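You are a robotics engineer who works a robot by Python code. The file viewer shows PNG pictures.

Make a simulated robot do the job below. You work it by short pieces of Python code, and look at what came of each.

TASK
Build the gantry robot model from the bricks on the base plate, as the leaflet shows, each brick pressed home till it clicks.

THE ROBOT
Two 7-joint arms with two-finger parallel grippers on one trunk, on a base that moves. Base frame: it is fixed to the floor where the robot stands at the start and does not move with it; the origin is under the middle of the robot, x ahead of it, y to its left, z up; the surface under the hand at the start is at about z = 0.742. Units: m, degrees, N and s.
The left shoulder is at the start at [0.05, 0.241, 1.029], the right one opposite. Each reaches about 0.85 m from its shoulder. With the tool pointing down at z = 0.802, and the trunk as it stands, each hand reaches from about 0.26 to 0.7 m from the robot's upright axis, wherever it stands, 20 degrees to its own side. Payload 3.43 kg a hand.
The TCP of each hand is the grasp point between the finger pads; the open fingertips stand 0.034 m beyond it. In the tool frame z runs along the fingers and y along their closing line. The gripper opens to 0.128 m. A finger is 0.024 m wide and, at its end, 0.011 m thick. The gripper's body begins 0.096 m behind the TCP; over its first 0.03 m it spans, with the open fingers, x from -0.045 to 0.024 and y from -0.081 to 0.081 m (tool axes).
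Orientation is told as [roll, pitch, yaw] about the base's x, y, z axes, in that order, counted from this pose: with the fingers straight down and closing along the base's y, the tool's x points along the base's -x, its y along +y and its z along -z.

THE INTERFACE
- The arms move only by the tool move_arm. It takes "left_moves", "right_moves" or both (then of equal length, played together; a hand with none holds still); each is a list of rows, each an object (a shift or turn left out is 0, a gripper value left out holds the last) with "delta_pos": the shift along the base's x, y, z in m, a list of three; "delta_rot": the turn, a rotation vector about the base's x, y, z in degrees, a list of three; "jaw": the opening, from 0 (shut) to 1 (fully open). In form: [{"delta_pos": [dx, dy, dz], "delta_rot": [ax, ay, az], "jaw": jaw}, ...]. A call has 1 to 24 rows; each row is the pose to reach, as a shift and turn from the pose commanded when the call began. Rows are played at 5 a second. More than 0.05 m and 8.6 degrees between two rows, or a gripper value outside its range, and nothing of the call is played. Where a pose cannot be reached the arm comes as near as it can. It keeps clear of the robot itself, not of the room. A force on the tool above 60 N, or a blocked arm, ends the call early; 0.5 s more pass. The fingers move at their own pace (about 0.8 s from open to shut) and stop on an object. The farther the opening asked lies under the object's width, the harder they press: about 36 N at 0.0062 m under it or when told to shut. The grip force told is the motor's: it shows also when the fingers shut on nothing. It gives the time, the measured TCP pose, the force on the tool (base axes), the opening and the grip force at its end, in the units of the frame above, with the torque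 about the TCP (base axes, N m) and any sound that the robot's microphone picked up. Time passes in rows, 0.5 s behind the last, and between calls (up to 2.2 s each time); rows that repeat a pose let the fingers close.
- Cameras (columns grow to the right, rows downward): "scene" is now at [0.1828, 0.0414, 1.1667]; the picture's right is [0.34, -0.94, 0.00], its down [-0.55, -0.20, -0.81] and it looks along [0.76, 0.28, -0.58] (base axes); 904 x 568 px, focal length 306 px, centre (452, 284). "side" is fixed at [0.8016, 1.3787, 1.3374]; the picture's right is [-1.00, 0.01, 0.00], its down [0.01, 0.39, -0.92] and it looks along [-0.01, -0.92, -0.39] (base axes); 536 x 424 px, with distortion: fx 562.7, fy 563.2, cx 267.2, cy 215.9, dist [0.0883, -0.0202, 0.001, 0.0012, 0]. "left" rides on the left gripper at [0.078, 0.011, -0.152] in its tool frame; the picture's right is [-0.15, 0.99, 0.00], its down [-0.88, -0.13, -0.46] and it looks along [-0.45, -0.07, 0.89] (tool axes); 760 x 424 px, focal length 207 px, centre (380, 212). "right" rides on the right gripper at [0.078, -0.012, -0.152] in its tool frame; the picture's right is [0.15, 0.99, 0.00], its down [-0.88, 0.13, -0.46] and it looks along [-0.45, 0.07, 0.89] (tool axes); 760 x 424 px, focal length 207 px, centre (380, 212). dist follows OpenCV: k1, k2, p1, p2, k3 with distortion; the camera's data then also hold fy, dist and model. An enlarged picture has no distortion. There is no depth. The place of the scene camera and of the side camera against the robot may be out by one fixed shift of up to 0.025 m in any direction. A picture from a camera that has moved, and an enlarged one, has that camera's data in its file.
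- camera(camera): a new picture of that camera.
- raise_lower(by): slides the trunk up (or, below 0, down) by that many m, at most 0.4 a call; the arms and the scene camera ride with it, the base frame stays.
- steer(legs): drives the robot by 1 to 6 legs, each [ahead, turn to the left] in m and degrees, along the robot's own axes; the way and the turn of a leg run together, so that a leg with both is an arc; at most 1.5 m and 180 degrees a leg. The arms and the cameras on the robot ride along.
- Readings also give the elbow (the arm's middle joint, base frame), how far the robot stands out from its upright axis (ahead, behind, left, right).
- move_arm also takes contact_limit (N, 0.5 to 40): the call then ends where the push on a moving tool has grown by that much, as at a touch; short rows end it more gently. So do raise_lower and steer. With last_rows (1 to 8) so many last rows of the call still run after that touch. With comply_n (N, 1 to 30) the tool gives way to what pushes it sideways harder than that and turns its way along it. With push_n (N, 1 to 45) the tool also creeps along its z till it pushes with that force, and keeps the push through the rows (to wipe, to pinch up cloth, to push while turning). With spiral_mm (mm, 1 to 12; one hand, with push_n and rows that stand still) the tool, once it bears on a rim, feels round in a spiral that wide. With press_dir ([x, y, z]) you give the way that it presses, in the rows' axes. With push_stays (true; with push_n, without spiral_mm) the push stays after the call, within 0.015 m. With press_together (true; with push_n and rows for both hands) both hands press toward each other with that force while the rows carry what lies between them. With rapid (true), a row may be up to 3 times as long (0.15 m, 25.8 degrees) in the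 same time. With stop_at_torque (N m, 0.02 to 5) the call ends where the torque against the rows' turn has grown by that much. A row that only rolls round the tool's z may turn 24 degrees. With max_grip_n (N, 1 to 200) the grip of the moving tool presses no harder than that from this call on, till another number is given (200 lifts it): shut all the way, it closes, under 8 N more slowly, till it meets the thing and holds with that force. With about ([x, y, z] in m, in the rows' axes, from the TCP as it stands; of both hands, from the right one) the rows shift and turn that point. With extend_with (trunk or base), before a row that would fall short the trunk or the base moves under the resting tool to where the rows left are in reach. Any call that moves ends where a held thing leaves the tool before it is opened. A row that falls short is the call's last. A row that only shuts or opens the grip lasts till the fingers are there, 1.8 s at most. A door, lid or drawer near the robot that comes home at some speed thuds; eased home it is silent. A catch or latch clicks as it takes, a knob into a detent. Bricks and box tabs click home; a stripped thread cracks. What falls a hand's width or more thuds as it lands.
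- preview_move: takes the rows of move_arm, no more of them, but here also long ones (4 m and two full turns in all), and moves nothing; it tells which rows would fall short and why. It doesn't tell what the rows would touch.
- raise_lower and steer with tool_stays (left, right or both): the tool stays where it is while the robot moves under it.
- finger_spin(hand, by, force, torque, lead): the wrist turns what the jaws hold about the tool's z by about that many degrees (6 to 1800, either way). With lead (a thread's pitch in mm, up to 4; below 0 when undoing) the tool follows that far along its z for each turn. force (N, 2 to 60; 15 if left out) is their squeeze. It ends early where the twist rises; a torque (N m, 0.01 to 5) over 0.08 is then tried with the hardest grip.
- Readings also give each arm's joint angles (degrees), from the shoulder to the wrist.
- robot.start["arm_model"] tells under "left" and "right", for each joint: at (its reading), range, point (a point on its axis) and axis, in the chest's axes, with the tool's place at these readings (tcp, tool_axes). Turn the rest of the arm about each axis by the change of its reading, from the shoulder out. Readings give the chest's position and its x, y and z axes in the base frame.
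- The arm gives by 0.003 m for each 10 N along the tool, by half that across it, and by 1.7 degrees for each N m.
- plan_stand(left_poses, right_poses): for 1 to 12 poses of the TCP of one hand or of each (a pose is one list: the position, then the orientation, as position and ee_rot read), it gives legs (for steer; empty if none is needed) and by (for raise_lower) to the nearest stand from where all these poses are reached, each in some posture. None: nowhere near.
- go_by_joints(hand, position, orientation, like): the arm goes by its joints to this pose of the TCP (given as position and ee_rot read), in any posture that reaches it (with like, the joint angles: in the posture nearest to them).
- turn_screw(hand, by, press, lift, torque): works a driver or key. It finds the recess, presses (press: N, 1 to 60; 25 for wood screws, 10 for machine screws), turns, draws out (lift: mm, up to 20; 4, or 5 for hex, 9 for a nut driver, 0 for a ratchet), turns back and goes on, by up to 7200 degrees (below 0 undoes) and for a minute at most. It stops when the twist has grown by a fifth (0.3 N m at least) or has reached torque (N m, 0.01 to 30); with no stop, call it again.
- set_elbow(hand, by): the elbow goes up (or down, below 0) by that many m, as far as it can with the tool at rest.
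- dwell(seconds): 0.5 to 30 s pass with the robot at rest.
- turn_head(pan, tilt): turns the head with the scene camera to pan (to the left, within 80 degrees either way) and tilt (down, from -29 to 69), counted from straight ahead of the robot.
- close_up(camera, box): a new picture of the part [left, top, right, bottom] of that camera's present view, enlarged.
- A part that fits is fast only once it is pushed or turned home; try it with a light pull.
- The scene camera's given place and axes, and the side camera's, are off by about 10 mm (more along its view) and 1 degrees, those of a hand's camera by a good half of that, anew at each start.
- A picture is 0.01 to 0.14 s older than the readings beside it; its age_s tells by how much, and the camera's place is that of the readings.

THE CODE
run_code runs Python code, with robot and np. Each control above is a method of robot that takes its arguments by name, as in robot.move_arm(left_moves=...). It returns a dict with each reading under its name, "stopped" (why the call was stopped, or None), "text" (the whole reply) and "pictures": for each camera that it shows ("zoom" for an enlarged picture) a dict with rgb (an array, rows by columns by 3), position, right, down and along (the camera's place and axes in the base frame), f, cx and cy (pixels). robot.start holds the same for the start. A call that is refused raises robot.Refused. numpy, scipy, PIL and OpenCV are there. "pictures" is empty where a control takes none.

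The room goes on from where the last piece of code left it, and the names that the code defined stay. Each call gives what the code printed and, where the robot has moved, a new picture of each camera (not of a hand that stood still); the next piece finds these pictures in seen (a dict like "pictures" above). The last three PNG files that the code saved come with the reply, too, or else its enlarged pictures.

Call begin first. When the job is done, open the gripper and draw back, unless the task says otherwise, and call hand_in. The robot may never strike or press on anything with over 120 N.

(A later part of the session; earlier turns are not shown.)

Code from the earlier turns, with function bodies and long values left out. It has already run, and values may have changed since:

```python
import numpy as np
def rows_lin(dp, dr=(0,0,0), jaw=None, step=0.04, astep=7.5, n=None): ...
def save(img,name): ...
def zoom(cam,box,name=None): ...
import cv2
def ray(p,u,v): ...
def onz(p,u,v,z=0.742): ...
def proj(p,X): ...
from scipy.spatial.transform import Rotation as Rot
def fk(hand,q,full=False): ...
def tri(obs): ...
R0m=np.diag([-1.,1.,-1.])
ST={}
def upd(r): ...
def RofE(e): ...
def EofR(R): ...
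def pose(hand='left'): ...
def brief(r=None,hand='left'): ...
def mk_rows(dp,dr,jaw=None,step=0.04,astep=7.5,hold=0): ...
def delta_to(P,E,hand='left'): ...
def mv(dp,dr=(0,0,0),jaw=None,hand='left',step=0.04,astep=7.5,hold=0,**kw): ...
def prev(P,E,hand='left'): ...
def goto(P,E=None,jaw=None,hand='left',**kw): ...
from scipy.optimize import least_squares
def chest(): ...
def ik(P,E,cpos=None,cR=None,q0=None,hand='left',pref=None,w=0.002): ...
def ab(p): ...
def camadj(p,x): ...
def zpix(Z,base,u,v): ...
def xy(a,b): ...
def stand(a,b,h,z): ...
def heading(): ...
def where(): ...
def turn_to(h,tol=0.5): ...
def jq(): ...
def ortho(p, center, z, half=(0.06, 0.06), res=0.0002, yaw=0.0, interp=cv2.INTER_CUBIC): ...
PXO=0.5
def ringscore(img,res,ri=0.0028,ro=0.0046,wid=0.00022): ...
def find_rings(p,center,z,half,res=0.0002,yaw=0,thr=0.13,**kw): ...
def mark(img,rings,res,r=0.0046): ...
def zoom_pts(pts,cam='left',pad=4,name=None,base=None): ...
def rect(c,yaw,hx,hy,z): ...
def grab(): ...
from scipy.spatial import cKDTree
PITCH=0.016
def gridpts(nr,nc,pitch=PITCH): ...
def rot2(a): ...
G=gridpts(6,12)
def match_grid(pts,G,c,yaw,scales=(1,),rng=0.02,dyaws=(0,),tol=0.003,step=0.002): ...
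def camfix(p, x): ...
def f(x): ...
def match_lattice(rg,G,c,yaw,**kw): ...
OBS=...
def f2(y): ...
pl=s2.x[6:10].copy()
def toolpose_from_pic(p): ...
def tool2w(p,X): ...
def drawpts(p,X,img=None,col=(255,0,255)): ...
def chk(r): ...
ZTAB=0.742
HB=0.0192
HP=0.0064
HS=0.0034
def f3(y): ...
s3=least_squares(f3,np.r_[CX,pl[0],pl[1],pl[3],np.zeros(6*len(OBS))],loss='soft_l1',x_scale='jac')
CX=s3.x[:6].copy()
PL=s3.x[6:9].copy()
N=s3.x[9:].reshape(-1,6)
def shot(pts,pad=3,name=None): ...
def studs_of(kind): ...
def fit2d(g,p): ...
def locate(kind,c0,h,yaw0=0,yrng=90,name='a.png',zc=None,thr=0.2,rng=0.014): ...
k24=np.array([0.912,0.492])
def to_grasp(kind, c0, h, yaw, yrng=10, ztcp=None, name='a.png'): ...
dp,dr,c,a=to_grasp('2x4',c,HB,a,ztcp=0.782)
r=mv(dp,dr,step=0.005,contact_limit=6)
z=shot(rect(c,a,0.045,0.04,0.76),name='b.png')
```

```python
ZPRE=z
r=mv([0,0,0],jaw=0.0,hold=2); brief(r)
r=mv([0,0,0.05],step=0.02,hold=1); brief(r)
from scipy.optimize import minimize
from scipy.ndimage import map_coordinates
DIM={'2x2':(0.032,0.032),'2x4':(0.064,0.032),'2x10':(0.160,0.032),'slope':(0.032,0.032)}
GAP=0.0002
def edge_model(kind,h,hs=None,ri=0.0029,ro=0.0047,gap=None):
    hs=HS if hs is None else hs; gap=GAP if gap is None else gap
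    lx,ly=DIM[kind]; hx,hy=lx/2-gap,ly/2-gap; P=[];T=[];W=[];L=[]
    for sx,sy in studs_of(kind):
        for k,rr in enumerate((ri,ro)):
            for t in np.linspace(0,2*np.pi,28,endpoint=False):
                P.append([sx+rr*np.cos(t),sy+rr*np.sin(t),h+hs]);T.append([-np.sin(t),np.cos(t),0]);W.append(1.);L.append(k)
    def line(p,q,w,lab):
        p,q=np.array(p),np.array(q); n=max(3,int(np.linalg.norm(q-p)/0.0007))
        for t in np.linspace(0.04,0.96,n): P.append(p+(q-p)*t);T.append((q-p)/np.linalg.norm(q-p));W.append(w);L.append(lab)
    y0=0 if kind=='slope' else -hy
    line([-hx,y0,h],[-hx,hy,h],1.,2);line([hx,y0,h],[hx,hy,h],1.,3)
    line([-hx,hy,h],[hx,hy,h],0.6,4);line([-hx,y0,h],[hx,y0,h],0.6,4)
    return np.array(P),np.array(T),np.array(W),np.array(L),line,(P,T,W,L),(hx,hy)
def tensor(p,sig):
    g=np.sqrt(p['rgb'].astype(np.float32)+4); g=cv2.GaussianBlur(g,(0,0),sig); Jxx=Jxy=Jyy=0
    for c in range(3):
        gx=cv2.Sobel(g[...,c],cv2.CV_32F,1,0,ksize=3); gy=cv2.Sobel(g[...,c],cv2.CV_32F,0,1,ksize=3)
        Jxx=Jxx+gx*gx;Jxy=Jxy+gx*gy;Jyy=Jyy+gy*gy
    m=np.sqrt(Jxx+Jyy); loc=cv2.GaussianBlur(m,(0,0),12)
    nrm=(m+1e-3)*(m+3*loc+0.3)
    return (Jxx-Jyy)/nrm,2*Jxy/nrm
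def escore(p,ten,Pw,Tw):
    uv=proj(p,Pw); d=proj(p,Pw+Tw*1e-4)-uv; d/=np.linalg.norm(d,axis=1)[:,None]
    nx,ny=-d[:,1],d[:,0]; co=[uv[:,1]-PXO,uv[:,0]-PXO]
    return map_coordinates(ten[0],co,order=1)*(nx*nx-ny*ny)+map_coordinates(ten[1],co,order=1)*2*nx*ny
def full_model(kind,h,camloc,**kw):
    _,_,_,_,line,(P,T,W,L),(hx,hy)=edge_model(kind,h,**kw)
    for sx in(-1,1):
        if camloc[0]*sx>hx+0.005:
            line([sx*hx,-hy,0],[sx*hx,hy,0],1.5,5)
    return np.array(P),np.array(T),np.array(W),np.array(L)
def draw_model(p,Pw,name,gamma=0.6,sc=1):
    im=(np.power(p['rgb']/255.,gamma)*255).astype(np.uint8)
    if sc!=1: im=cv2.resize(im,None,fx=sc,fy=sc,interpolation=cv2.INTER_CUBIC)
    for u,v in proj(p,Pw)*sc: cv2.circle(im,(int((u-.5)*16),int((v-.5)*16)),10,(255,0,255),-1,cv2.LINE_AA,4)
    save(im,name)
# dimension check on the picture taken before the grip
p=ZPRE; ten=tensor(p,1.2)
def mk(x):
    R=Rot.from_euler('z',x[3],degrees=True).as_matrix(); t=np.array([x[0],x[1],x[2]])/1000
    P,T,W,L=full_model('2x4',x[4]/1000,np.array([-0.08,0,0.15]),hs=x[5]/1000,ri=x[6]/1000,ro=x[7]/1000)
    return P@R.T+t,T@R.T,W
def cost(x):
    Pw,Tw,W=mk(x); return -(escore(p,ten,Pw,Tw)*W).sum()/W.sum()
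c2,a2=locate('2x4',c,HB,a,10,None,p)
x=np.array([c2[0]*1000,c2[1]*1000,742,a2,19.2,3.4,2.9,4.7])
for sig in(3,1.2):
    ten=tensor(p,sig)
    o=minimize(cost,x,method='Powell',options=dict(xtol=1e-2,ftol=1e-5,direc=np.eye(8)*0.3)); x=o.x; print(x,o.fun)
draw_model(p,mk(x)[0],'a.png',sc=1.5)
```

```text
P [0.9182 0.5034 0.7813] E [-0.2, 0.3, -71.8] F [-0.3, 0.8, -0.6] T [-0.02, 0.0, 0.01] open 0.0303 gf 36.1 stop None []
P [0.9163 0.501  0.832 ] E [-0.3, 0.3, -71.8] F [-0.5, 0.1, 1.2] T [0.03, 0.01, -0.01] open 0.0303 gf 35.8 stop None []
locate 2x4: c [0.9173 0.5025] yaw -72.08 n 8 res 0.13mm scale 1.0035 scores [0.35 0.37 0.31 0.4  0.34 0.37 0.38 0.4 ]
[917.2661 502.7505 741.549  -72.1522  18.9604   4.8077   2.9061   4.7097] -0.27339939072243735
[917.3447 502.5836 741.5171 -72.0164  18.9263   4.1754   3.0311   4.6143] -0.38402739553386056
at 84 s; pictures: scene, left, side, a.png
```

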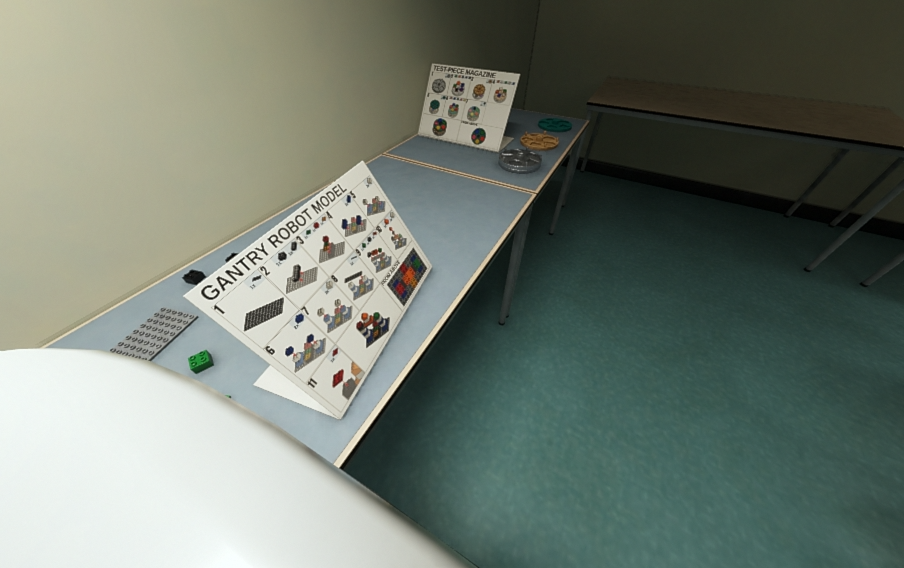

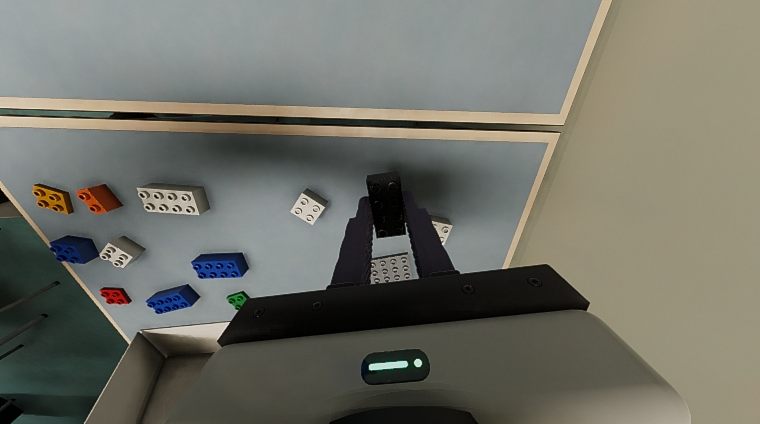

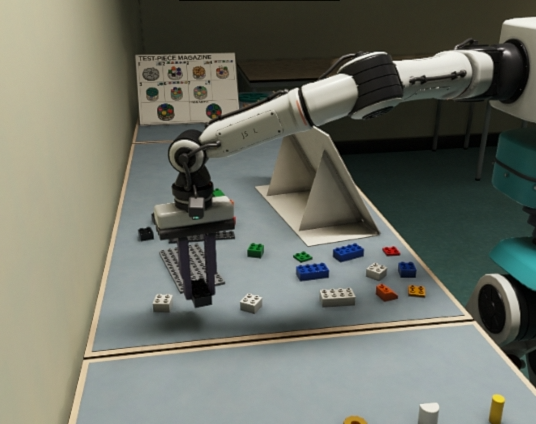

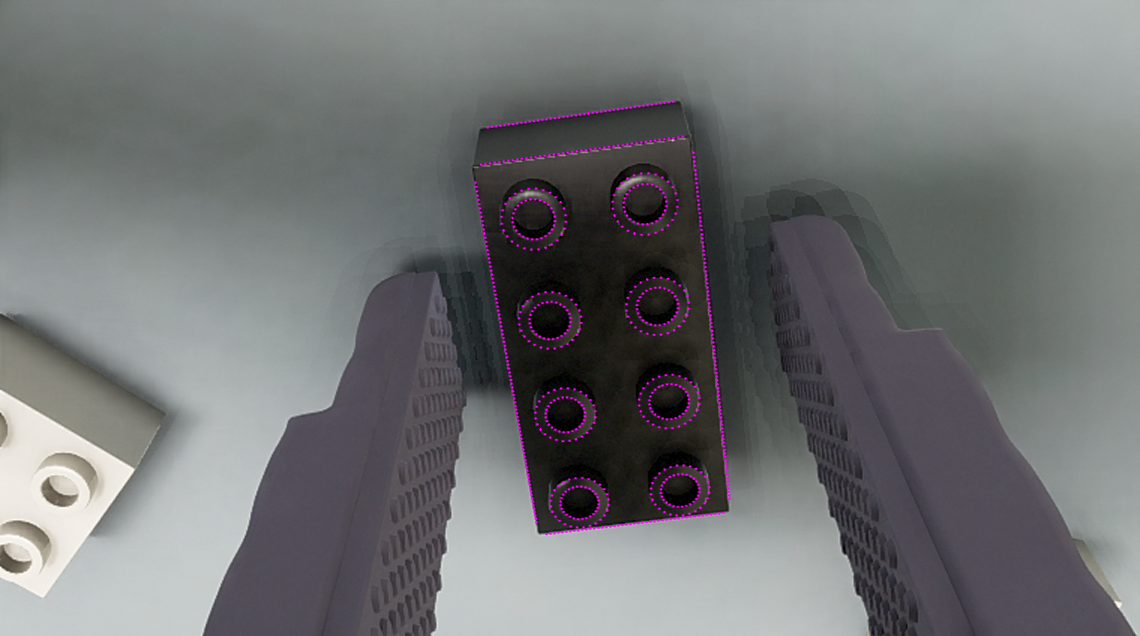

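```python
DIM['base']=(0.096,0.192)
_so=studs_of
def studs_of(kind):
    return G if kind=='base' else _so(kind)
for k in(0,3,6,7,8,11):
    z,gi,uv=OBS[k]; p=camadj(camfix(z,CX),s3.x[9+6*k:15+6*k])
    cl=np.r_[rot2(-PL[2])@(p['position'][:2]-PL[:2]),0]
    def mk(x):
        R=Rot.from_euler('z',x[3],degrees=True).as_matrix(); t=np.array([x[0],x[1],x[2]])/1000
        P,T,W,L=full_model('base',x[4]/1000,cl,hs=x[5]/1000,ri=x[6]/1000,ro=x[7]/1000)
        P=P-[0,0,(x[4]+x[5])/1000]
        return P@R.T+t,T@R.T,W*np.where(L>=2,4,1)
    x=np.array([PL[0]*1000,PL[1]*1000,751.8,PL[2],6.4,4.0,3.0,4.65])
    for sig in(1.5,0.8):
        ten=tensor(p,sig)
        o=minimize(cost,x,method='Powell',options=dict(xtol=2e-2,ftol=1e-4,direc=np.eye(8)*0.3)); x=o.x
    print(k,cl,x,o.fun)
    if k==6: draw_model(p,mk(x)[0],'a.png',sc=1.6)
```

```text
0 [-0.0991  0.0065  0.    ] [958.6321 299.6495 751.6404  22.0787   5.9852   4.2419   3.0442   4.4667] -0.40244558602735814
3 [-0.0332 -0.091   0.    ] [958.5727 299.662  752.3039  22.1453   6.4      5.1719   2.933    2.9331] -0.3962261081389852
6 [-0.1258  0.0248  0.    ] [958.5382 299.6303 751.8516  22.1076   5.7565   4.2159   2.9956   4.4879] -0.38969183679766933
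7 [-0.069   0.0613  0.    ] [958.7584 299.6435 751.9586  22.0707  -1.4567   4.7026   2.9965   2.9957] -0.40801667014656046
8 [-0.0056  0.0824  0.    ] [958.6045 299.5216 751.8654  22.0797   6.4      4.9641   3.0098   4.5302] -0.35393828552995477
11 [-0.0684  0.0631  0.    ] [958.7582 299.6033 751.8221  22.1151  -1.7981   4.6303   3.0118   3.0118] -0.42495568896591385
at 84 s; pictures: a.png
```

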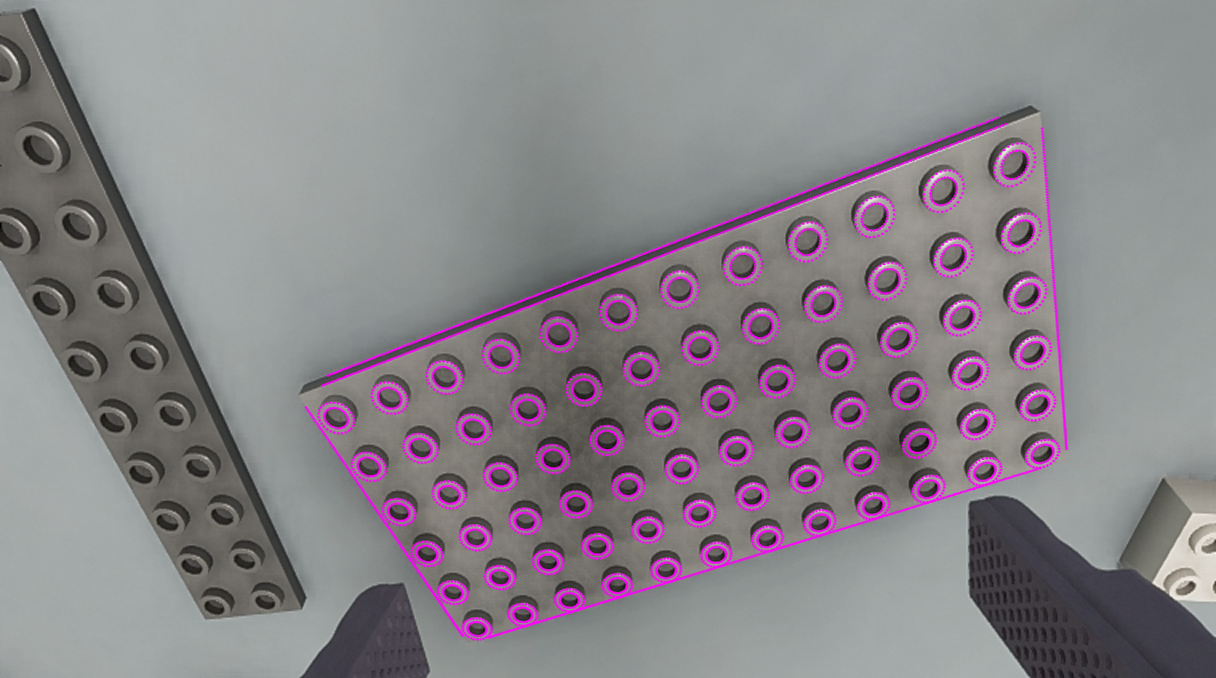

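```python
HS=0.0044; HBASE=0.006; Z0=ZTAB+HBASE
def f3(y):
    e=[]; X=np.c_[G@rot2(y[8]).T+y[6:8],np.full(len(G),Z0+HS)]
    for k,(z,gi,uv) in enumerate(OBS):
        n=y[9+6*k:15+6*k]; q=camadj(camfix(z,y[:6]),n)
        e+=[((proj(q,X[gi])-uv)/0.7).ravel(),n[:3]/0.0006,n[3:]/np.radians(0.1)]
    return np.concatenate(e)
s3=least_squares(f3,s3.x,loss='soft_l1',x_scale='jac'); CX=s3.x[:6].copy(); PL=s3.x[6:9].copy(); print(CX,PL)
def Rz(a): return Rot.from_euler('z',a,degrees=True).as_matrix()
def m2w(X): return np.atleast_2d(X)@Rz(PL[2]).T+[PL[0],PL[1],Z0]
def cell(col,row): return np.array([(row-2.5)*PITCH,(5.5-col)*PITCH])
BUILT=[]   # dicts: kind,h,c (model xy),yaw (model),z (bottom)
def exposed():
    top={}
    for g in G: top[tuple(np.round(g/0.008).astype(int))]=0.0
    for b in BUILT:
        foot=gridpts(2,2) if b['kind']=='slope' else studs_of(b['kind'])
        for g in foot@rot2(b['yaw']).T+b['c']: top[tuple(np.round(g/0.008).astype(int))]=None
        for g in studs_of(b['kind'])@rot2(b['yaw']).T+b['c']: top[tuple(np.round(g/0.008).astype(int))]=b['z']+b['h']
    return np.array([[k[0]*0.008,k[1]*0.008,v+HS] for k,v in top.items() if v is not None])
def hits(o,X,R,t,lo,hi):
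    ol=R.T@(o-t); d=(X-t)@R-ol
    with np.errstate(divide='ignore',invalid='ignore'):
        t1=(np.array(lo)-ol)/d; t2=(np.array(hi)-ol)/d
    a=np.minimum(t1,t2).max(1); b=np.maximum(t1,t2).min(1)
    return (a<b)&(b>0)&(a<0.995)
HELD=None
def boxes(zc,held=True):
    P,R=zc['tool']; w=ST['left_opening']/2; B=[]
    for s in(-1,1):
        for (y1,z0,z1) in((0.0115,-0.004,0.034),(0.02,-0.1,-0.002)):
            B.append((R,P,[-0.0125,min(s*w,s*(w+y1)),z0],[0.0125,max(s*w,s*(w+y1)),z1]))
    B.append((R,P,[-0.045,-0.1,-0.14],[0.02,0.1,-0.094]))
    for b in BUILT:
        lx,ly=DIM[b['kind']]; B.append((Rz(PL[2]+b['yaw']),m2w(np.r_[b['c'],b['z']])[0],[-lx/2,-ly/2,0],[lx/2,ly/2,b['h']]))
    if held and HELD is not None:
        lx,ly=DIM[HELD['kind']]; B.append((R@HELD['R'],P+R@HELD['t'],[-lx/2,-ly/2,0],[lx/2,ly/2,HELD['h']+HS]))
    return B
def visible(zc,Xw,rad=0.0052):
    ok=np.ones(len(Xw),bool); H,W=zc['rgb'].shape[:2]
    for t in np.linspace(0,2*np.pi,8,endpoint=False):
        Y=Xw+rad*np.array([np.cos(t),np.sin(t),0]); uv=proj(zc,Y)
        ok&=(uv[:,0]>2)&(uv[:,0]<W-2)&(uv[:,1]>2)&(uv[:,1]<H-2)
        for B in boxes(zc): ok&=~hits(zc['position'],Y,*B)
    return ok
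def measure_plate(name=None,search=0.006,zc=None,verbose=True):
    """returns the tool pose in the model frame; updates PL"""
    global PL
    S=exposed()
    if zc is None:
        b=robot.camera(camera='left')['pictures']['left']; bc=camfix(b,CX); bc['tool']=toolpose_from_pic(b)
        v=visible(bc,m2w(S)); zc=shot(m2w(S[v]),pad=12)
    lev=np.unique(S[:,2].round(5)); RG={}
    for l in lev:
        Sl=S[np.abs(S[:,2]-l)<1e-4]; mid=(Sl.max(0)+Sl.min(0))/2; hf=(Sl.max(0)-Sl.min(0))[:2]/2+0.012+search
        RG[l],_=find_rings(zc,m2w(mid)[0],Z0+l,hf,0.0002,PL[2],thr=0.24,ri=0.003,ro=0.0046)
    allr=np.concatenate([RG[l] for l in lev]); T=cKDTree(allr[:,:3]*[1,1,10]); v=visible(zc,m2w(S)); best=(-1,)
    for dy in (0,-1,1,-2,2):
        for dx_ in np.arange(-search,search+1e-9,0.001):
            for dy_ in np.arange(-search,search+1e-9,0.001):
                Xw=S[v]@Rz(PL[2]+dy).T+[PL[0]+dx_,PL[1]+dy_,Z0]
                d,ix=T.query(Xw*[1,1,10]); sc=np.maximum(0,1-(d/0.002)**2).sum()
                if sc>best[0]: best=(sc,np.array([PL[0]+dx_,PL[1]+dy_,PL[2]+dy]))
    PL=best[1]; v=visible(zc,m2w(S)); d,ix=T.query(m2w(S)*[1,1,10]); ok=v&(d<0.002)
    uv=proj(zc,allr[ix[ok],:3]); Sk=S[ok]; pxmm=zc['f']/200
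    def pose_of(x): return Rot.from_rotvec([x[3],x[4],0]).as_matrix()@Rz(PL[2]+x[5]),np.array([PL[0]+x[0],PL[1]+x[1],Z0+x[2]])
    def f(x):
        R,t=pose_of(x); return np.r_[((proj(zc,Sk@R.T+t)-uv)/(0.13*pxmm)).ravel(),x[2]/0.0007,x[3:5]/np.radians(0.08)]
    s=least_squares(f,np.zeros(6),loss='soft_l1',x_scale=[1e-3,1e-3,1e-3,1e-3,1e-3,0.1]); R,t=pose_of(s.x)
    res=np.linalg.norm(proj(zc,Sk@R.T+t)-uv,axis=1)/pxmm
    PL=np.array([t[0],t[1],PL[2]+s.x[5]])
    if verbose: print('plate',PL,'studs %d/%d'%(ok.sum(),v.sum()),'rms %.2fmm'%np.sqrt(np.mean(res**2)),'dz %.1f'%(s.x[2]*1000),'tilt',np.degrees(s.x[3:5]).round(2))
    P,Rt=zc['tool']
    if name:
        tt=np.linspace(0,2*np.pi,16,endpoint=False); circ=np.c_[np.cos(tt),np.sin(tt),0*tt]*0.0046
        draw_model(zc,((Sk[:,None]+circ).reshape(-1,3))@R.T+t,name,0.8)
    zc['plate']=(R,t); measure_plate.last=zc
    return R.T@(P-t),R.T@Rt
def inhand(kind,h,zb,yaw=0,name=None,x0=0.0,free_pitch=False,zsig=0.8):
    """zb: tool-z of the brick's bottom. brick frame = R0m turned by yaw about the vertical"""
    global HELD
    b=robot.camera(camera='left')['pictures']['left']; P,R=toolpose_from_pic(b); lx,ly=DIM[kind]
    Rb0=R0m.T@Rz(yaw)
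    box=np.array([[x,y,z] for x in(-lx/2-.008,lx/2+.008) for y in(-ly/2-.008,ly/2+.008) for z in(0,h+HS)])
    zc=shot((box@Rb0.T+[x0,0,zb])@R.T+P,pad=2); P,R=zc['tool']
    cl=Rb0.T@(R.T@(zc['position']-P)-[x0,0,zb])
    Pm,Tm,W,L=full_model(kind,h,cl,ri=0.003,ro=0.0046)
    def pose_of(x): return R0m.T@Rot.from_euler('y',x[4],degrees=True).as_matrix()@Rz(yaw+x[3]),np.array([x[0],x[1],x[2]])/1000
    def pts(x):
        Rb,tb=pose_of(x); return (Pm@Rb.T+tb)@R.T+P,Tm@Rb.T@R.T
    x=np.array([x0*1000,0,zb*1000,0,0.]); vis=np.ones(len(Pm),bool)
    for B in boxes(zc,False)[:5]: vis&=~hits(zc['position'],pts(x)[0],*B)
    W=W*vis
    def cost(x):
        Pw,Tw=pts(x); return -(escore(zc,ten,Pw,Tw)*W).sum()/W.sum()+0.002*((x[2]-zb*1000)/zsig)**2+0.002*(x[4]/(5 if free_pitch else 0.3))**2
    pxmm=zc['f']/190; ten=tensor(zc,0.3*pxmm); best=(1e9,)
    for dx in np.arange(-5,5.1,0.5):
        for dy in np.arange(-1.5,1.6,0.5):
            y=x+[dx,dy,0,0,0]; c=cost(y)
            if c<best[0]: best=(c,y)
    x=best[1]
    for sg in(0.3,0.16):
        ten=tensor(zc,sg*pxmm)
        o=minimize(cost,x,method='Nelder-Mead',options=dict(xatol=0.01,fatol=1e-5,initial_simplex=np.vstack([x,x+np.eye(5)*0.4]))); x=o.x
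    Rb,tb=pose_of(x); HELD=dict(kind=kind,h=h,R=Rb,t=tb,yaw=yaw)
    print('in hand x,y,z(mm),yaw,pitch',x.round(2),'score %.2f'%-o.fun)
    if name: draw_model(zc,pts(x)[0][vis],name)
    return x
def brick_err(c,yaw,zbot,name=None,**kw):
    Pt,Rt=measure_plate(name,**kw)
    tb=Pt+Rt@HELD['t']; Rb=Rt@HELD['R']
    dR=Rz(yaw)@Rb.T; rv=np.degrees(Rot.from_matrix(dR).as_rotvec()); e=np.r_[c,zbot]-tb
    dp=np.r_[c,zbot]+dR@(Pt-tb)-Pt
    print('   brick err (model frame, mm)',(e*1000).round(2),'rot',rv.round(2))
    return Rz(PL[2])@dp,Rz(PL[2])@rv,e,rv
x=inhand('2x4',HB,0.0398,name='a.png')
TG=dict(kind='2x4',h=HB,c=cell(5.5,1.5),yaw=0,z=0.0)
def tool_for(TG,dz):
    Rb=Rz(PL[2]+TG['yaw']); Rt=Rb@HELD['R'].T; P=m2w(np.r_[TG['c'],TG['z']+dz])[0]-Rt@HELD['t']; return P,EofR(Rt)
P,E=tool_for(TG,0.04); print(P,E,prev(P,E))
r=goto(P,E,hold=1); brief(r); jq()
dp,dr,e,rv=brick_err(TG['c'],0,0.012,'b.png')
```

```text
[-0.0083 -0.0031 -0.0132  0.0146  0.0039  0.0002] [ 0.9585  0.2996 22.1146]
in hand x,y,z(mm),yaw,pitch [-0.22 -0.31 40.27  0.19 -0.54] score 0.38
[0.9437 0.2939 0.8283] [ 0.      0.5388 21.9252] every row is in reach
P [0.9453 0.2948 0.8274] E [0.0, 0.2, 21.6] F [-0.3, -0.4, 0.6] T [0.0, -0.03, 0.03] open 0.0303 gf 35.8 stop None []
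q [65.4, 107.3, -100.4, 61.4, 114.7, -64.8, 51.9] elbow [ 0.2667 -0.1097] 1.1881
plate [ 0.9574  0.2996 22.0896] studs 36/36 rms 0.03mm dz -0.2 tilt [-0.13 -0.07]
   brick err (model frame, mm) [ -1.93  -2.43 -28.04] rot [-0.09  0.43  0.4 ]
at 87 s; pictures: scene, left, side, a.png, b.png
```

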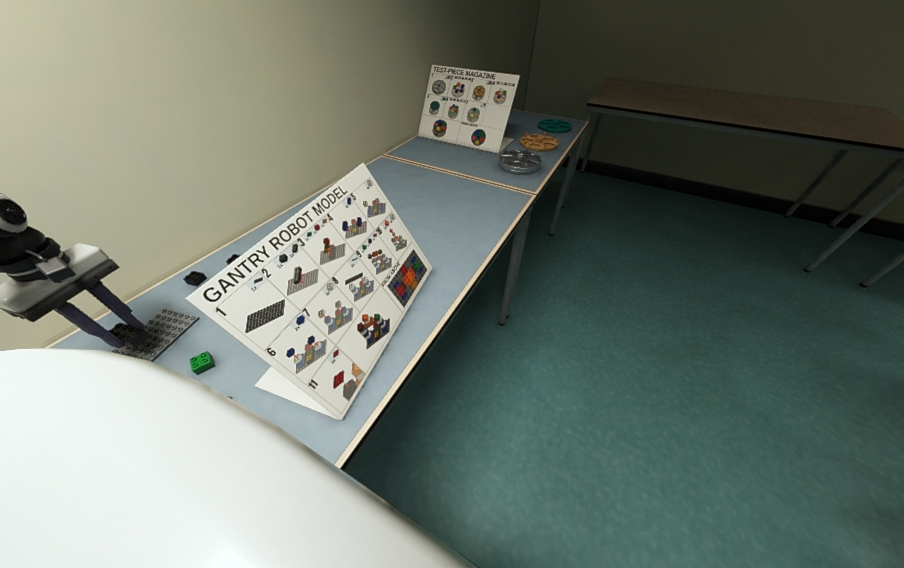

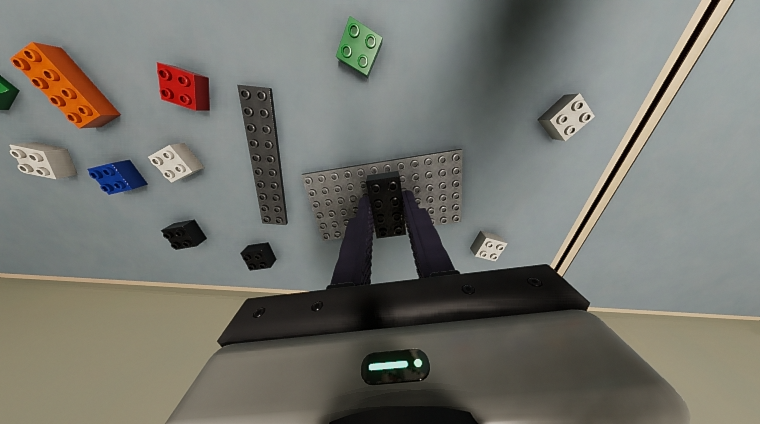

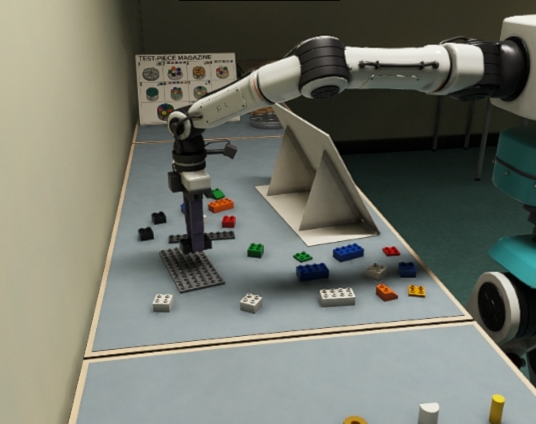

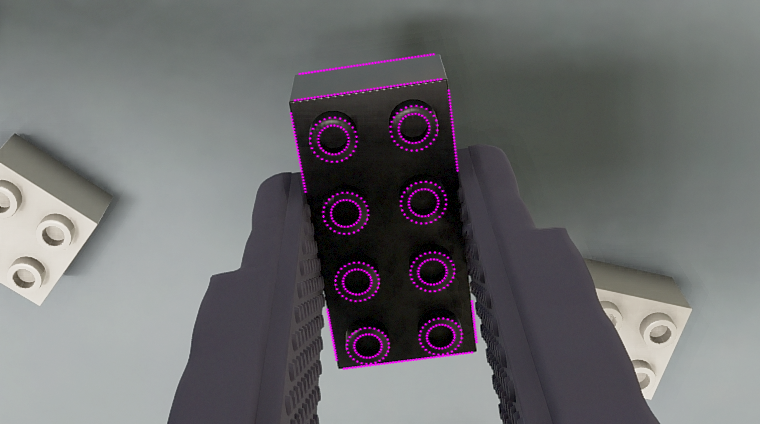

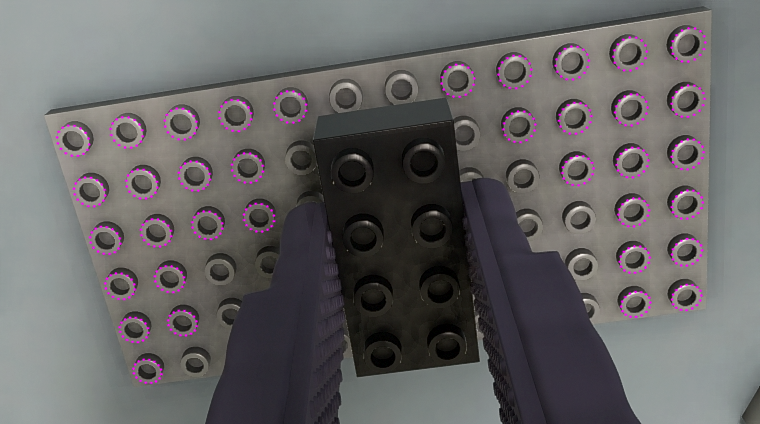

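```python
def servo(TG,dz,n=5,tol=0.00025,name='b.png'):
    for i in range(n):
        dp,dr,e,rv=brick_err(TG['c'],TG['yaw'],TG['z']+dz,name,verbose=(i==0))
        if np.hypot(e[0],e[1])<tol and abs(e[2])<0.0008 and abs(rv[2])<0.25 and np.hypot(rv[0],rv[1])<0.45: return True
        r=mv(dp,dr,step=0.01,hold=2)
        if r['stopped']: brief(r); return False
    dp,dr,e,rv=brick_err(TG['c'],TG['yaw'],TG['z']+dz,name,verbose=False)
    return np.hypot(e[0],e[1])<2*tol
print(servo(TG,0.008)); brief()
```

```text
plate [ 0.9574  0.2996 22.089 ] studs 37/37 rms 0.04mm dz -0.2 tilt [-0.13 -0.08]
   brick err (model frame, mm) [ -1.95  -2.42 -32.05] rot [-0.09  0.42  0.4 ]
   brick err (model frame, mm) [ 0.4  -0.18 -1.13] rot [ 0.06 -0.11 -0.21]
   brick err (model frame, mm) [ 0.27 -0.07  0.24] rot [ 0.08 -0.06 -0.2 ]
   brick err (model frame, mm) [-0.64  0.19  0.13] rot [-0.44 -0.27  0.28]
   brick err (model frame, mm) [0.2  0.75 0.05] rot [-0.08  0.28 -0.19]
   brick err (model frame, mm) [-0.54 -0.14 -0.08] rot [ 0.1  -0.07  0.24]
False
P [0.9452 0.2929 0.7956] E [-0.1, 0.7, 21.6] F [-0.6, -0.1, -0.6] T [-0.02, 0.01, 0.0] open 0.0303 gf 35.8 stop None []
at 91 s; pictures: scene, left, side, b.png
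```

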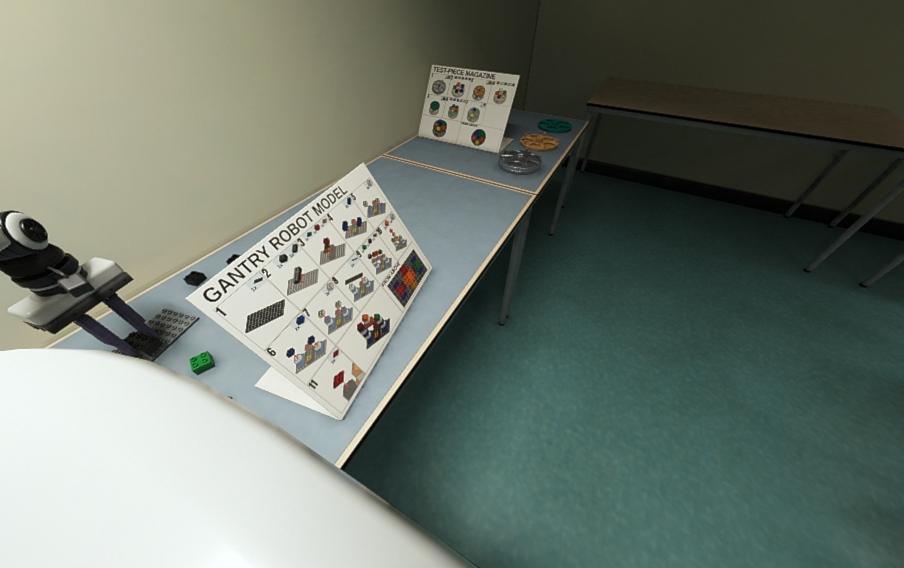

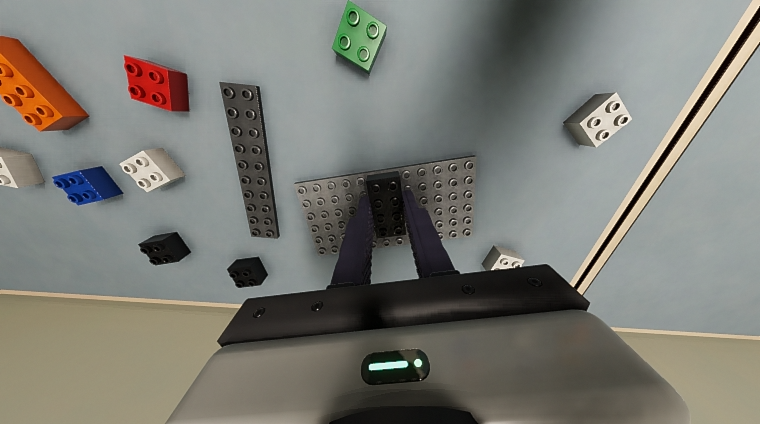

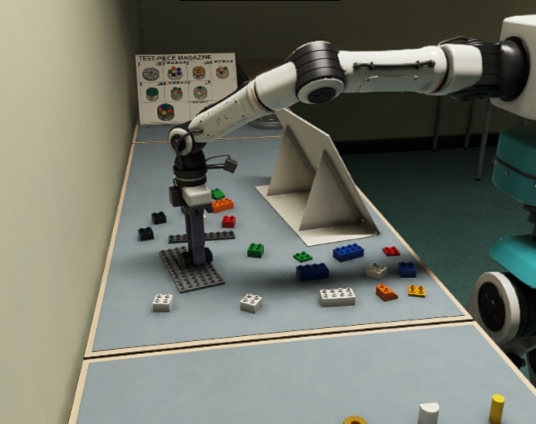

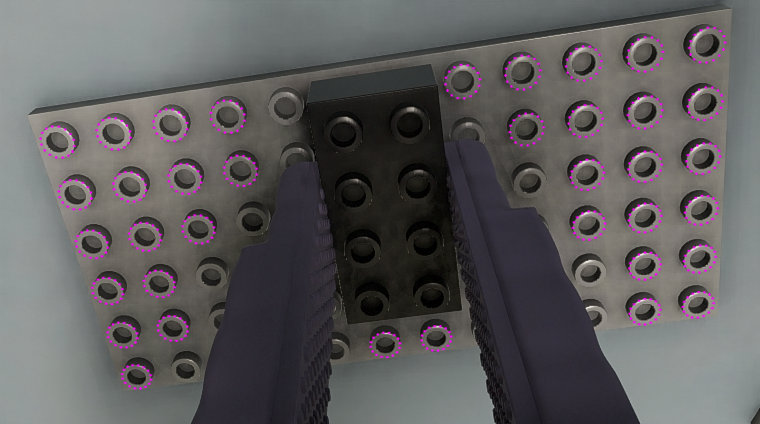

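```python
def servo(TG,dz,n=5,tol=0.00035,name='b.png'):
    for i in range(n+1):
        dp,dr,e,rv=brick_err(TG['c'],TG['yaw'],TG['z']+dz,name,verbose=(i==0))
        rot_ok=abs(rv[2])<0.35 and np.hypot(rv[0],rv[1])<0.55
        if np.hypot(e[0],e[1])<tol and abs(e[2])<0.0012 and rot_ok: return True
        if i==n: return np.hypot(e[0],e[1])<2*tol
        if rot_ok: dp=Rz(PL[2])@e; dr=np.zeros(3)
        g=1.0 if np.hypot(e[0],e[1])>0.001 else 0.75
        r=mv(dp*[g,g,1],dr*(1 if np.linalg.norm(dr)>1 else 0.7),step=0.01,hold=2)
        if r['stopped']: brief(r); return False
print(servo(TG,0.006)); brief()
r=mv([0,0,-0.007],step=0.0007,contact_limit=4); brief(r)
dp,dr,e,rv=brick_err(TG['c'],0,0.0,'b.png')
zoom('side',[160,240,230,296],'a.png')
```

```text
plate [ 0.9585  0.3004 22.016 ] studs 38/38 rms 0.02mm dz -0.1 tilt [ 0.02 -0.02]
   brick err (model frame, mm) [-0.55 -0.14 -2.08] rot [ 0.1  -0.07  0.24]
   brick err (model frame, mm) [0.68 0.24 0.04] rot [-0.01 -0.12  0.28]
   brick err (model frame, mm) [0.64 0.3  0.02] rot [ 0.   -0.12  0.27]
   brick err (model frame, mm) [-0.01 -0.9   0.02] rot [ 0.08 -0.13  0.3 ]
   brick err (model frame, mm) [-0.45 -0.11  0.06] rot [-0.   -0.14  0.27]
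   brick err (model frame, mm) [-0.31  0.06  0.08] rot [ 0.02 -0.15  0.28]
True
P [0.9445 0.2929 0.794 ] E [-0.1, 0.7, 21.6] F [0.2, -0.4, 0.4] T [0.0, 0.01, 0.01] open 0.0303 gf 36.1 stop None []
P [0.9445 0.2932 0.7922] E [-0.1, 0.7, 21.7] F [0.3, 0.3, 0.4] T [0.03, -0.04, -0.01] open 0.0303 gf 35.8 stop stopped in row 8 (left hand): the force on the tool changed by as much as was asked; the commanded pose now lies on the row's line, as far along as the tool got ["stopped in row 8 (left hand): the force on the tool changed by as much as was asked; the commanded pose now lies on the row's line, as far along as the tool got"]
plate [ 0.9577  0.3011 22.0231] studs 38/38 rms 0.02mm dz 0.2 tilt [0.07 0.01]
   brick err (model frame, mm) [-0.24  0.06 -3.21] rot [ 0.06 -0.03  0.02]
at 97 s; pictures: scene, left, side, b.png, a.png
```

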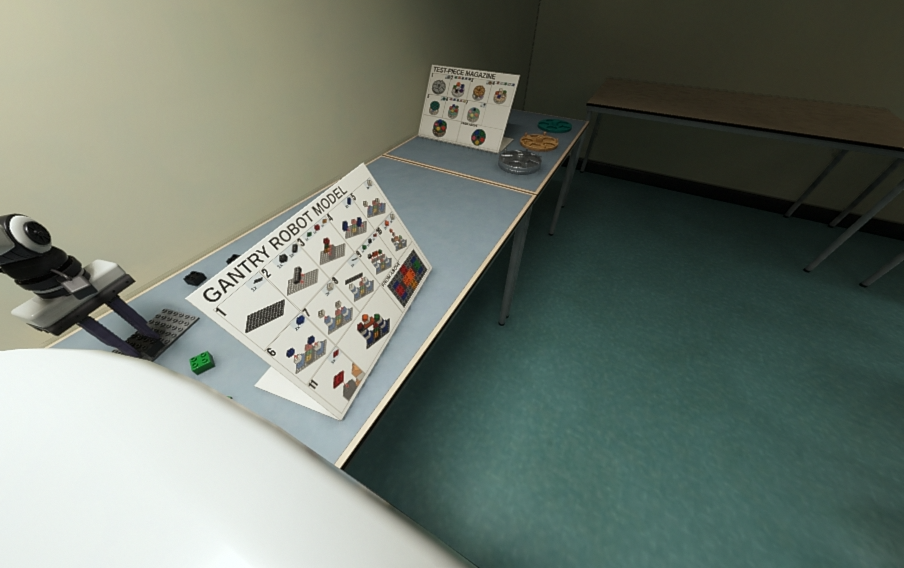

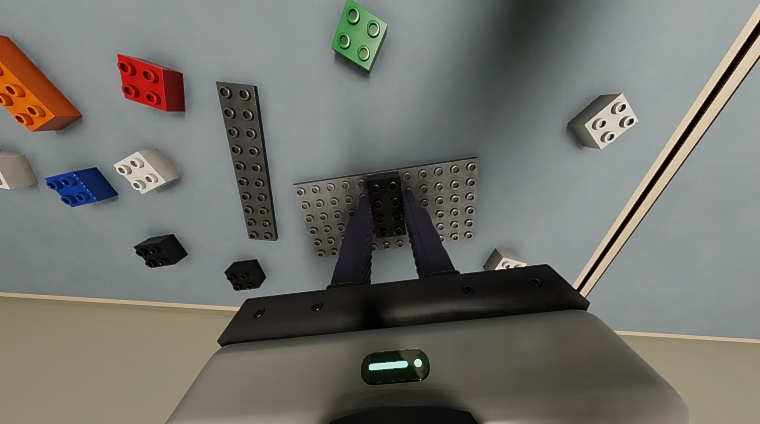

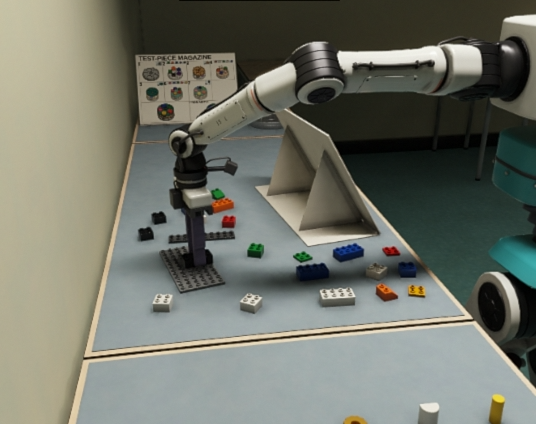

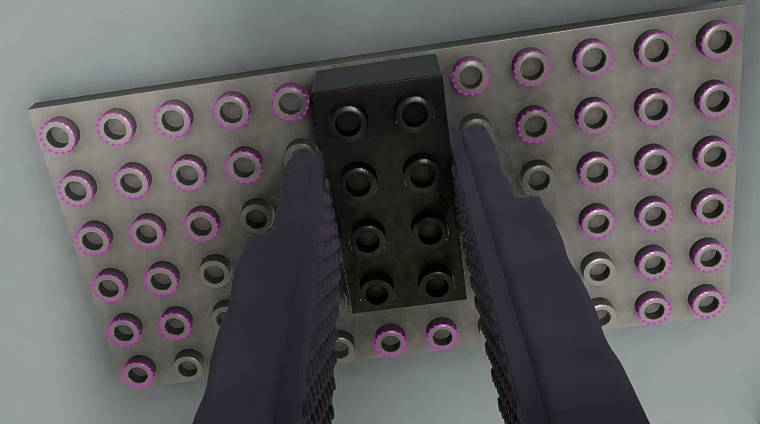

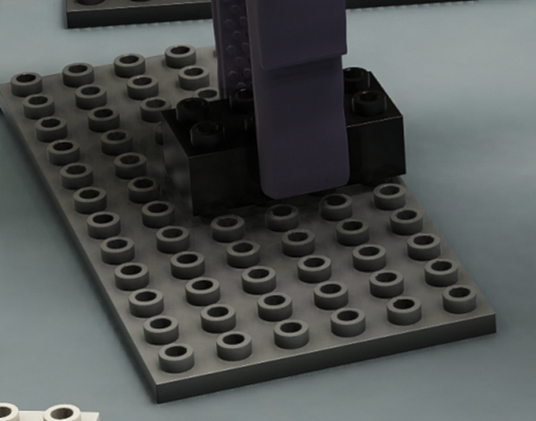

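```python
def press(F,n=10,**kw):
    r=upd(robot.move_arm(left_moves=[{'delta_pos':[0,0,0]}]*n,push_n=F,**kw)); brief(r); return r
r=press(20); print(r.keys())
dp,dr,e,rv=brick_err(TG['c'],0,0.0,'b.png')
zoom('side',[160,240,230,296],'a.png')
```

```text
P [0.9448 0.2933 0.7913] E [-0.3, 0.6, 21.9] F [-2.6, 0.4, 19.4] T [0.02, 0.0, -0.03] open 0.0303 gf 35.7 stop None []
dict_keys(['stopped', 'text', 'clock', 'left_position', 'left_ee_rot', 'left_ft_force', 'left_mean force', 'left_wrist_torque', 'left_opening', 'left_grasp_force', 'left_joint angles', 'left_elbow', 'right_position', 'right_ee_rot', 'right_ft_force', 'right_mean force', 'right_wrist_torque', 'right_opening', 'right_grasp_force', 'right_joint angles', 'right_elbow', "left joints allow a turn about the tool's z of", 'trunk travel left (down, up)', 'robot x, y, heading', 'stands out', 'chest position', 'chest axes', 'head pan, tilt', 'pictures'])
plate [ 0.9586  0.2998 22.0603] studs 38/38 rms 0.02mm dz 0.7 tilt [-0.01  0.  ]
   brick err (model frame, mm) [-0.26  0.04 -2.68] rot [ 0.38 -0.01 -0.02]
at 99 s; pictures: scene, side, b.png, a.png
```

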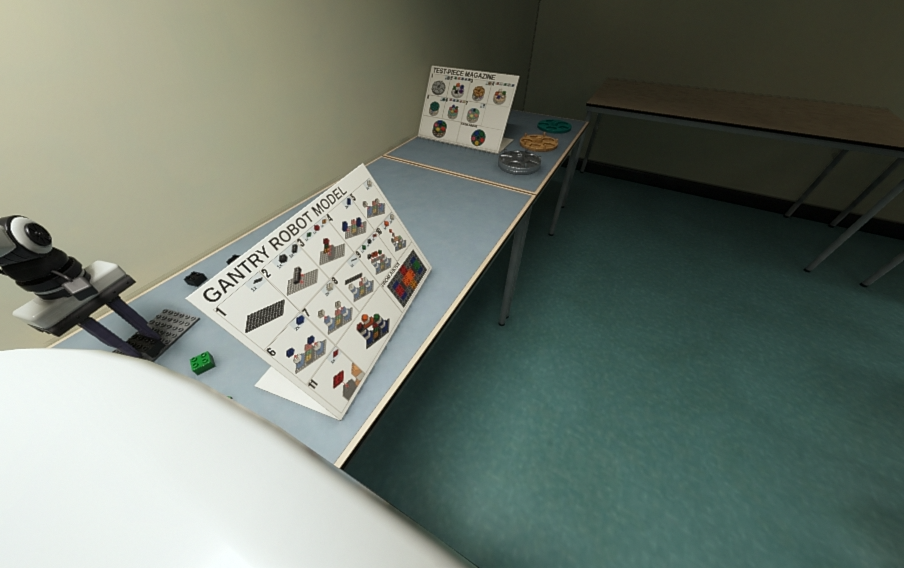

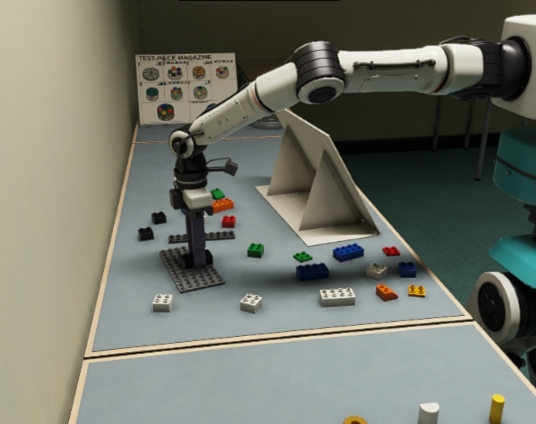

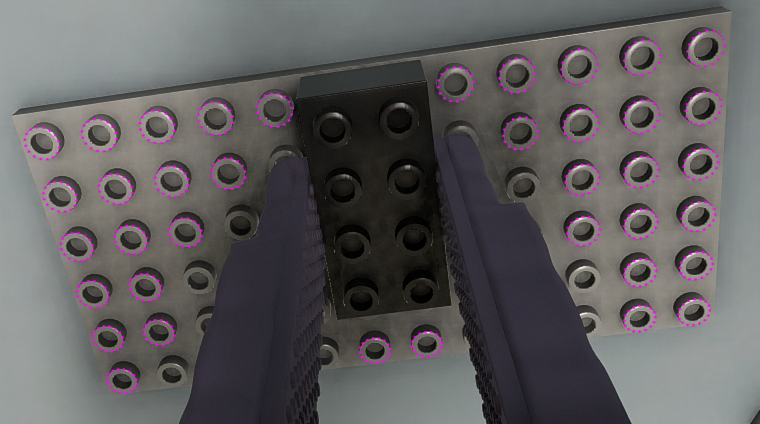

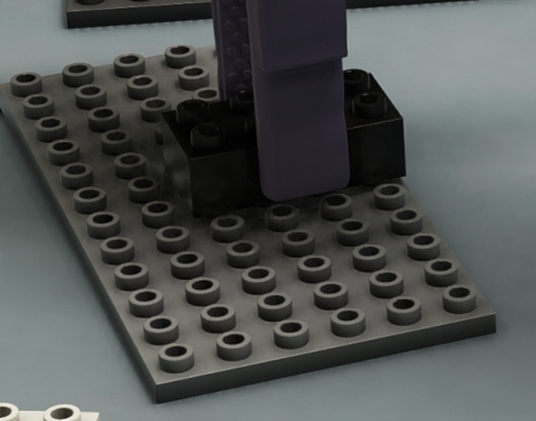

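```python
r=press(32); print(r['left_mean force'])
dp,dr,e,rv=brick_err(TG['c'],0,0.0,'b.png')
zoom('side',[160,240,230,296],'a.png')
```

```text
P [0.944  0.2919 0.7887] E [-0.3, 0.5, 21.9] F [-4.5, -0.4, 33.7] T [0.15, 0.13, -0.16] open 0.0303 gf 35.8 stop None ['heard: click']
[-4.11, -0.09, 28.85]
plate [ 0.9582  0.299  21.9491] studs 37/37 rms 0.02mm dz 0.2 tilt [-0.04  0.03]
   brick err (model frame, mm) [-0.23  0.08  0.22] rot [ 0.42  0.1  -0.01]
at 101 s; pictures: scene, side, b.png, a.png
```

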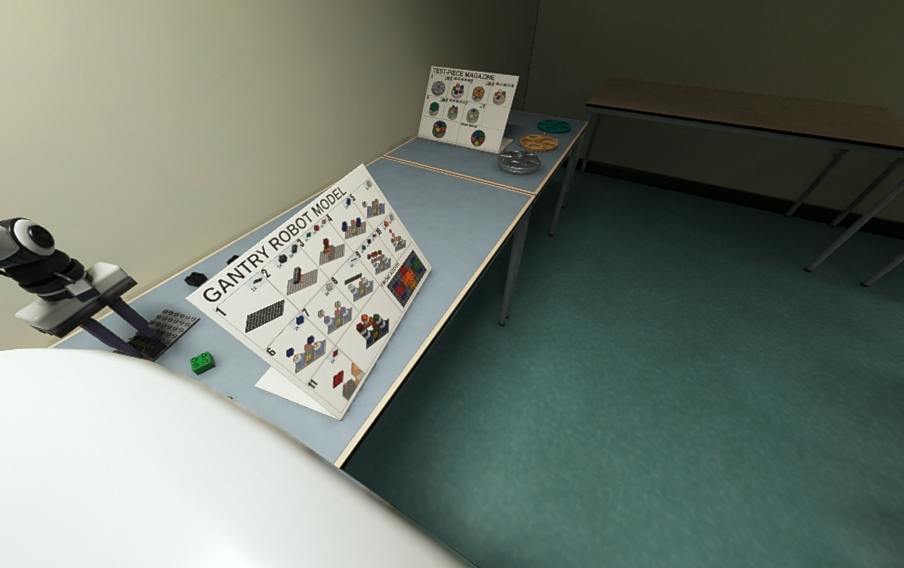

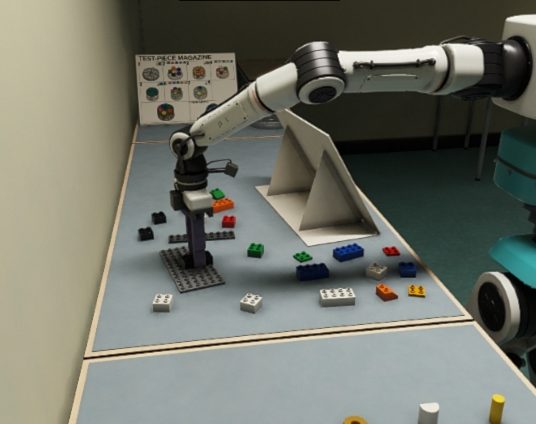

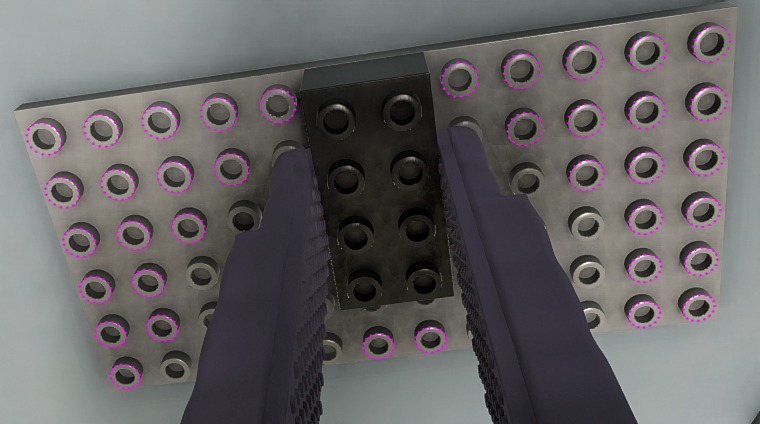

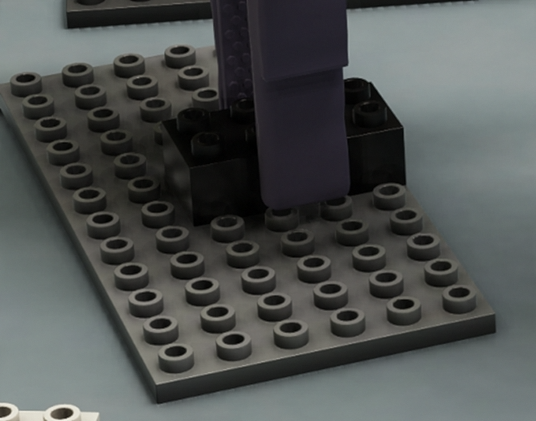

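```python
r=upd(robot.dwell(seconds=0.5)); brief(r)
if ST['left_ft_force'][2]>6:
    r=mv([0,0,(ST['left_ft_force'][2]-3)*0.0003],hold=1); brief(r)
r=mv([0,0,0],jaw=0.33,hold=2); brief(r)
r=mv([0,0,0.05],step=0.015); brief(r)
BUILT.append(TG); HELD=None
r=mv([0,0,0],jaw=0.8,hold=2)
measure_plate('b.png')
zoom('side',[160,240,230,296],'a.png')
```

```text
P [0.944  0.2919 0.7887] E [-0.3, 0.5, 21.9] F [-4.8, 0.1, 33.8] T [-0.03, 0.03, -0.18] open 0.0303 gf 35.9 stop None []
P [0.9441 0.2919 0.7887] E [-0.3, 0.5, 21.9] F [-2.3, -0.5, 8.5] T [0.06, -0.14, -0.03] open 0.0303 gf 36.4 stop None []
P [0.944  0.2942 0.7866] E [-0.3, 0.5, 21.9] F [0.4, 0.0, 0.9] T [0.04, 0.03, 0.03] open 0.0424 gf 0.0 stop None []
P [0.9437 0.2926 0.8337] E [-0.5, 0.3, 22.0] F [-0.6, 0.0, -0.1] T [-0.01, -0.01, -0.03] open 0.0424 gf 0.0 stop None []
plate [ 0.9582  0.2995 21.9785] studs 56/56 rms 0.40mm dz -0.0 tilt [ 0. -0.]
at 106 s; pictures: scene, right, left, side, b.png, a.png
```

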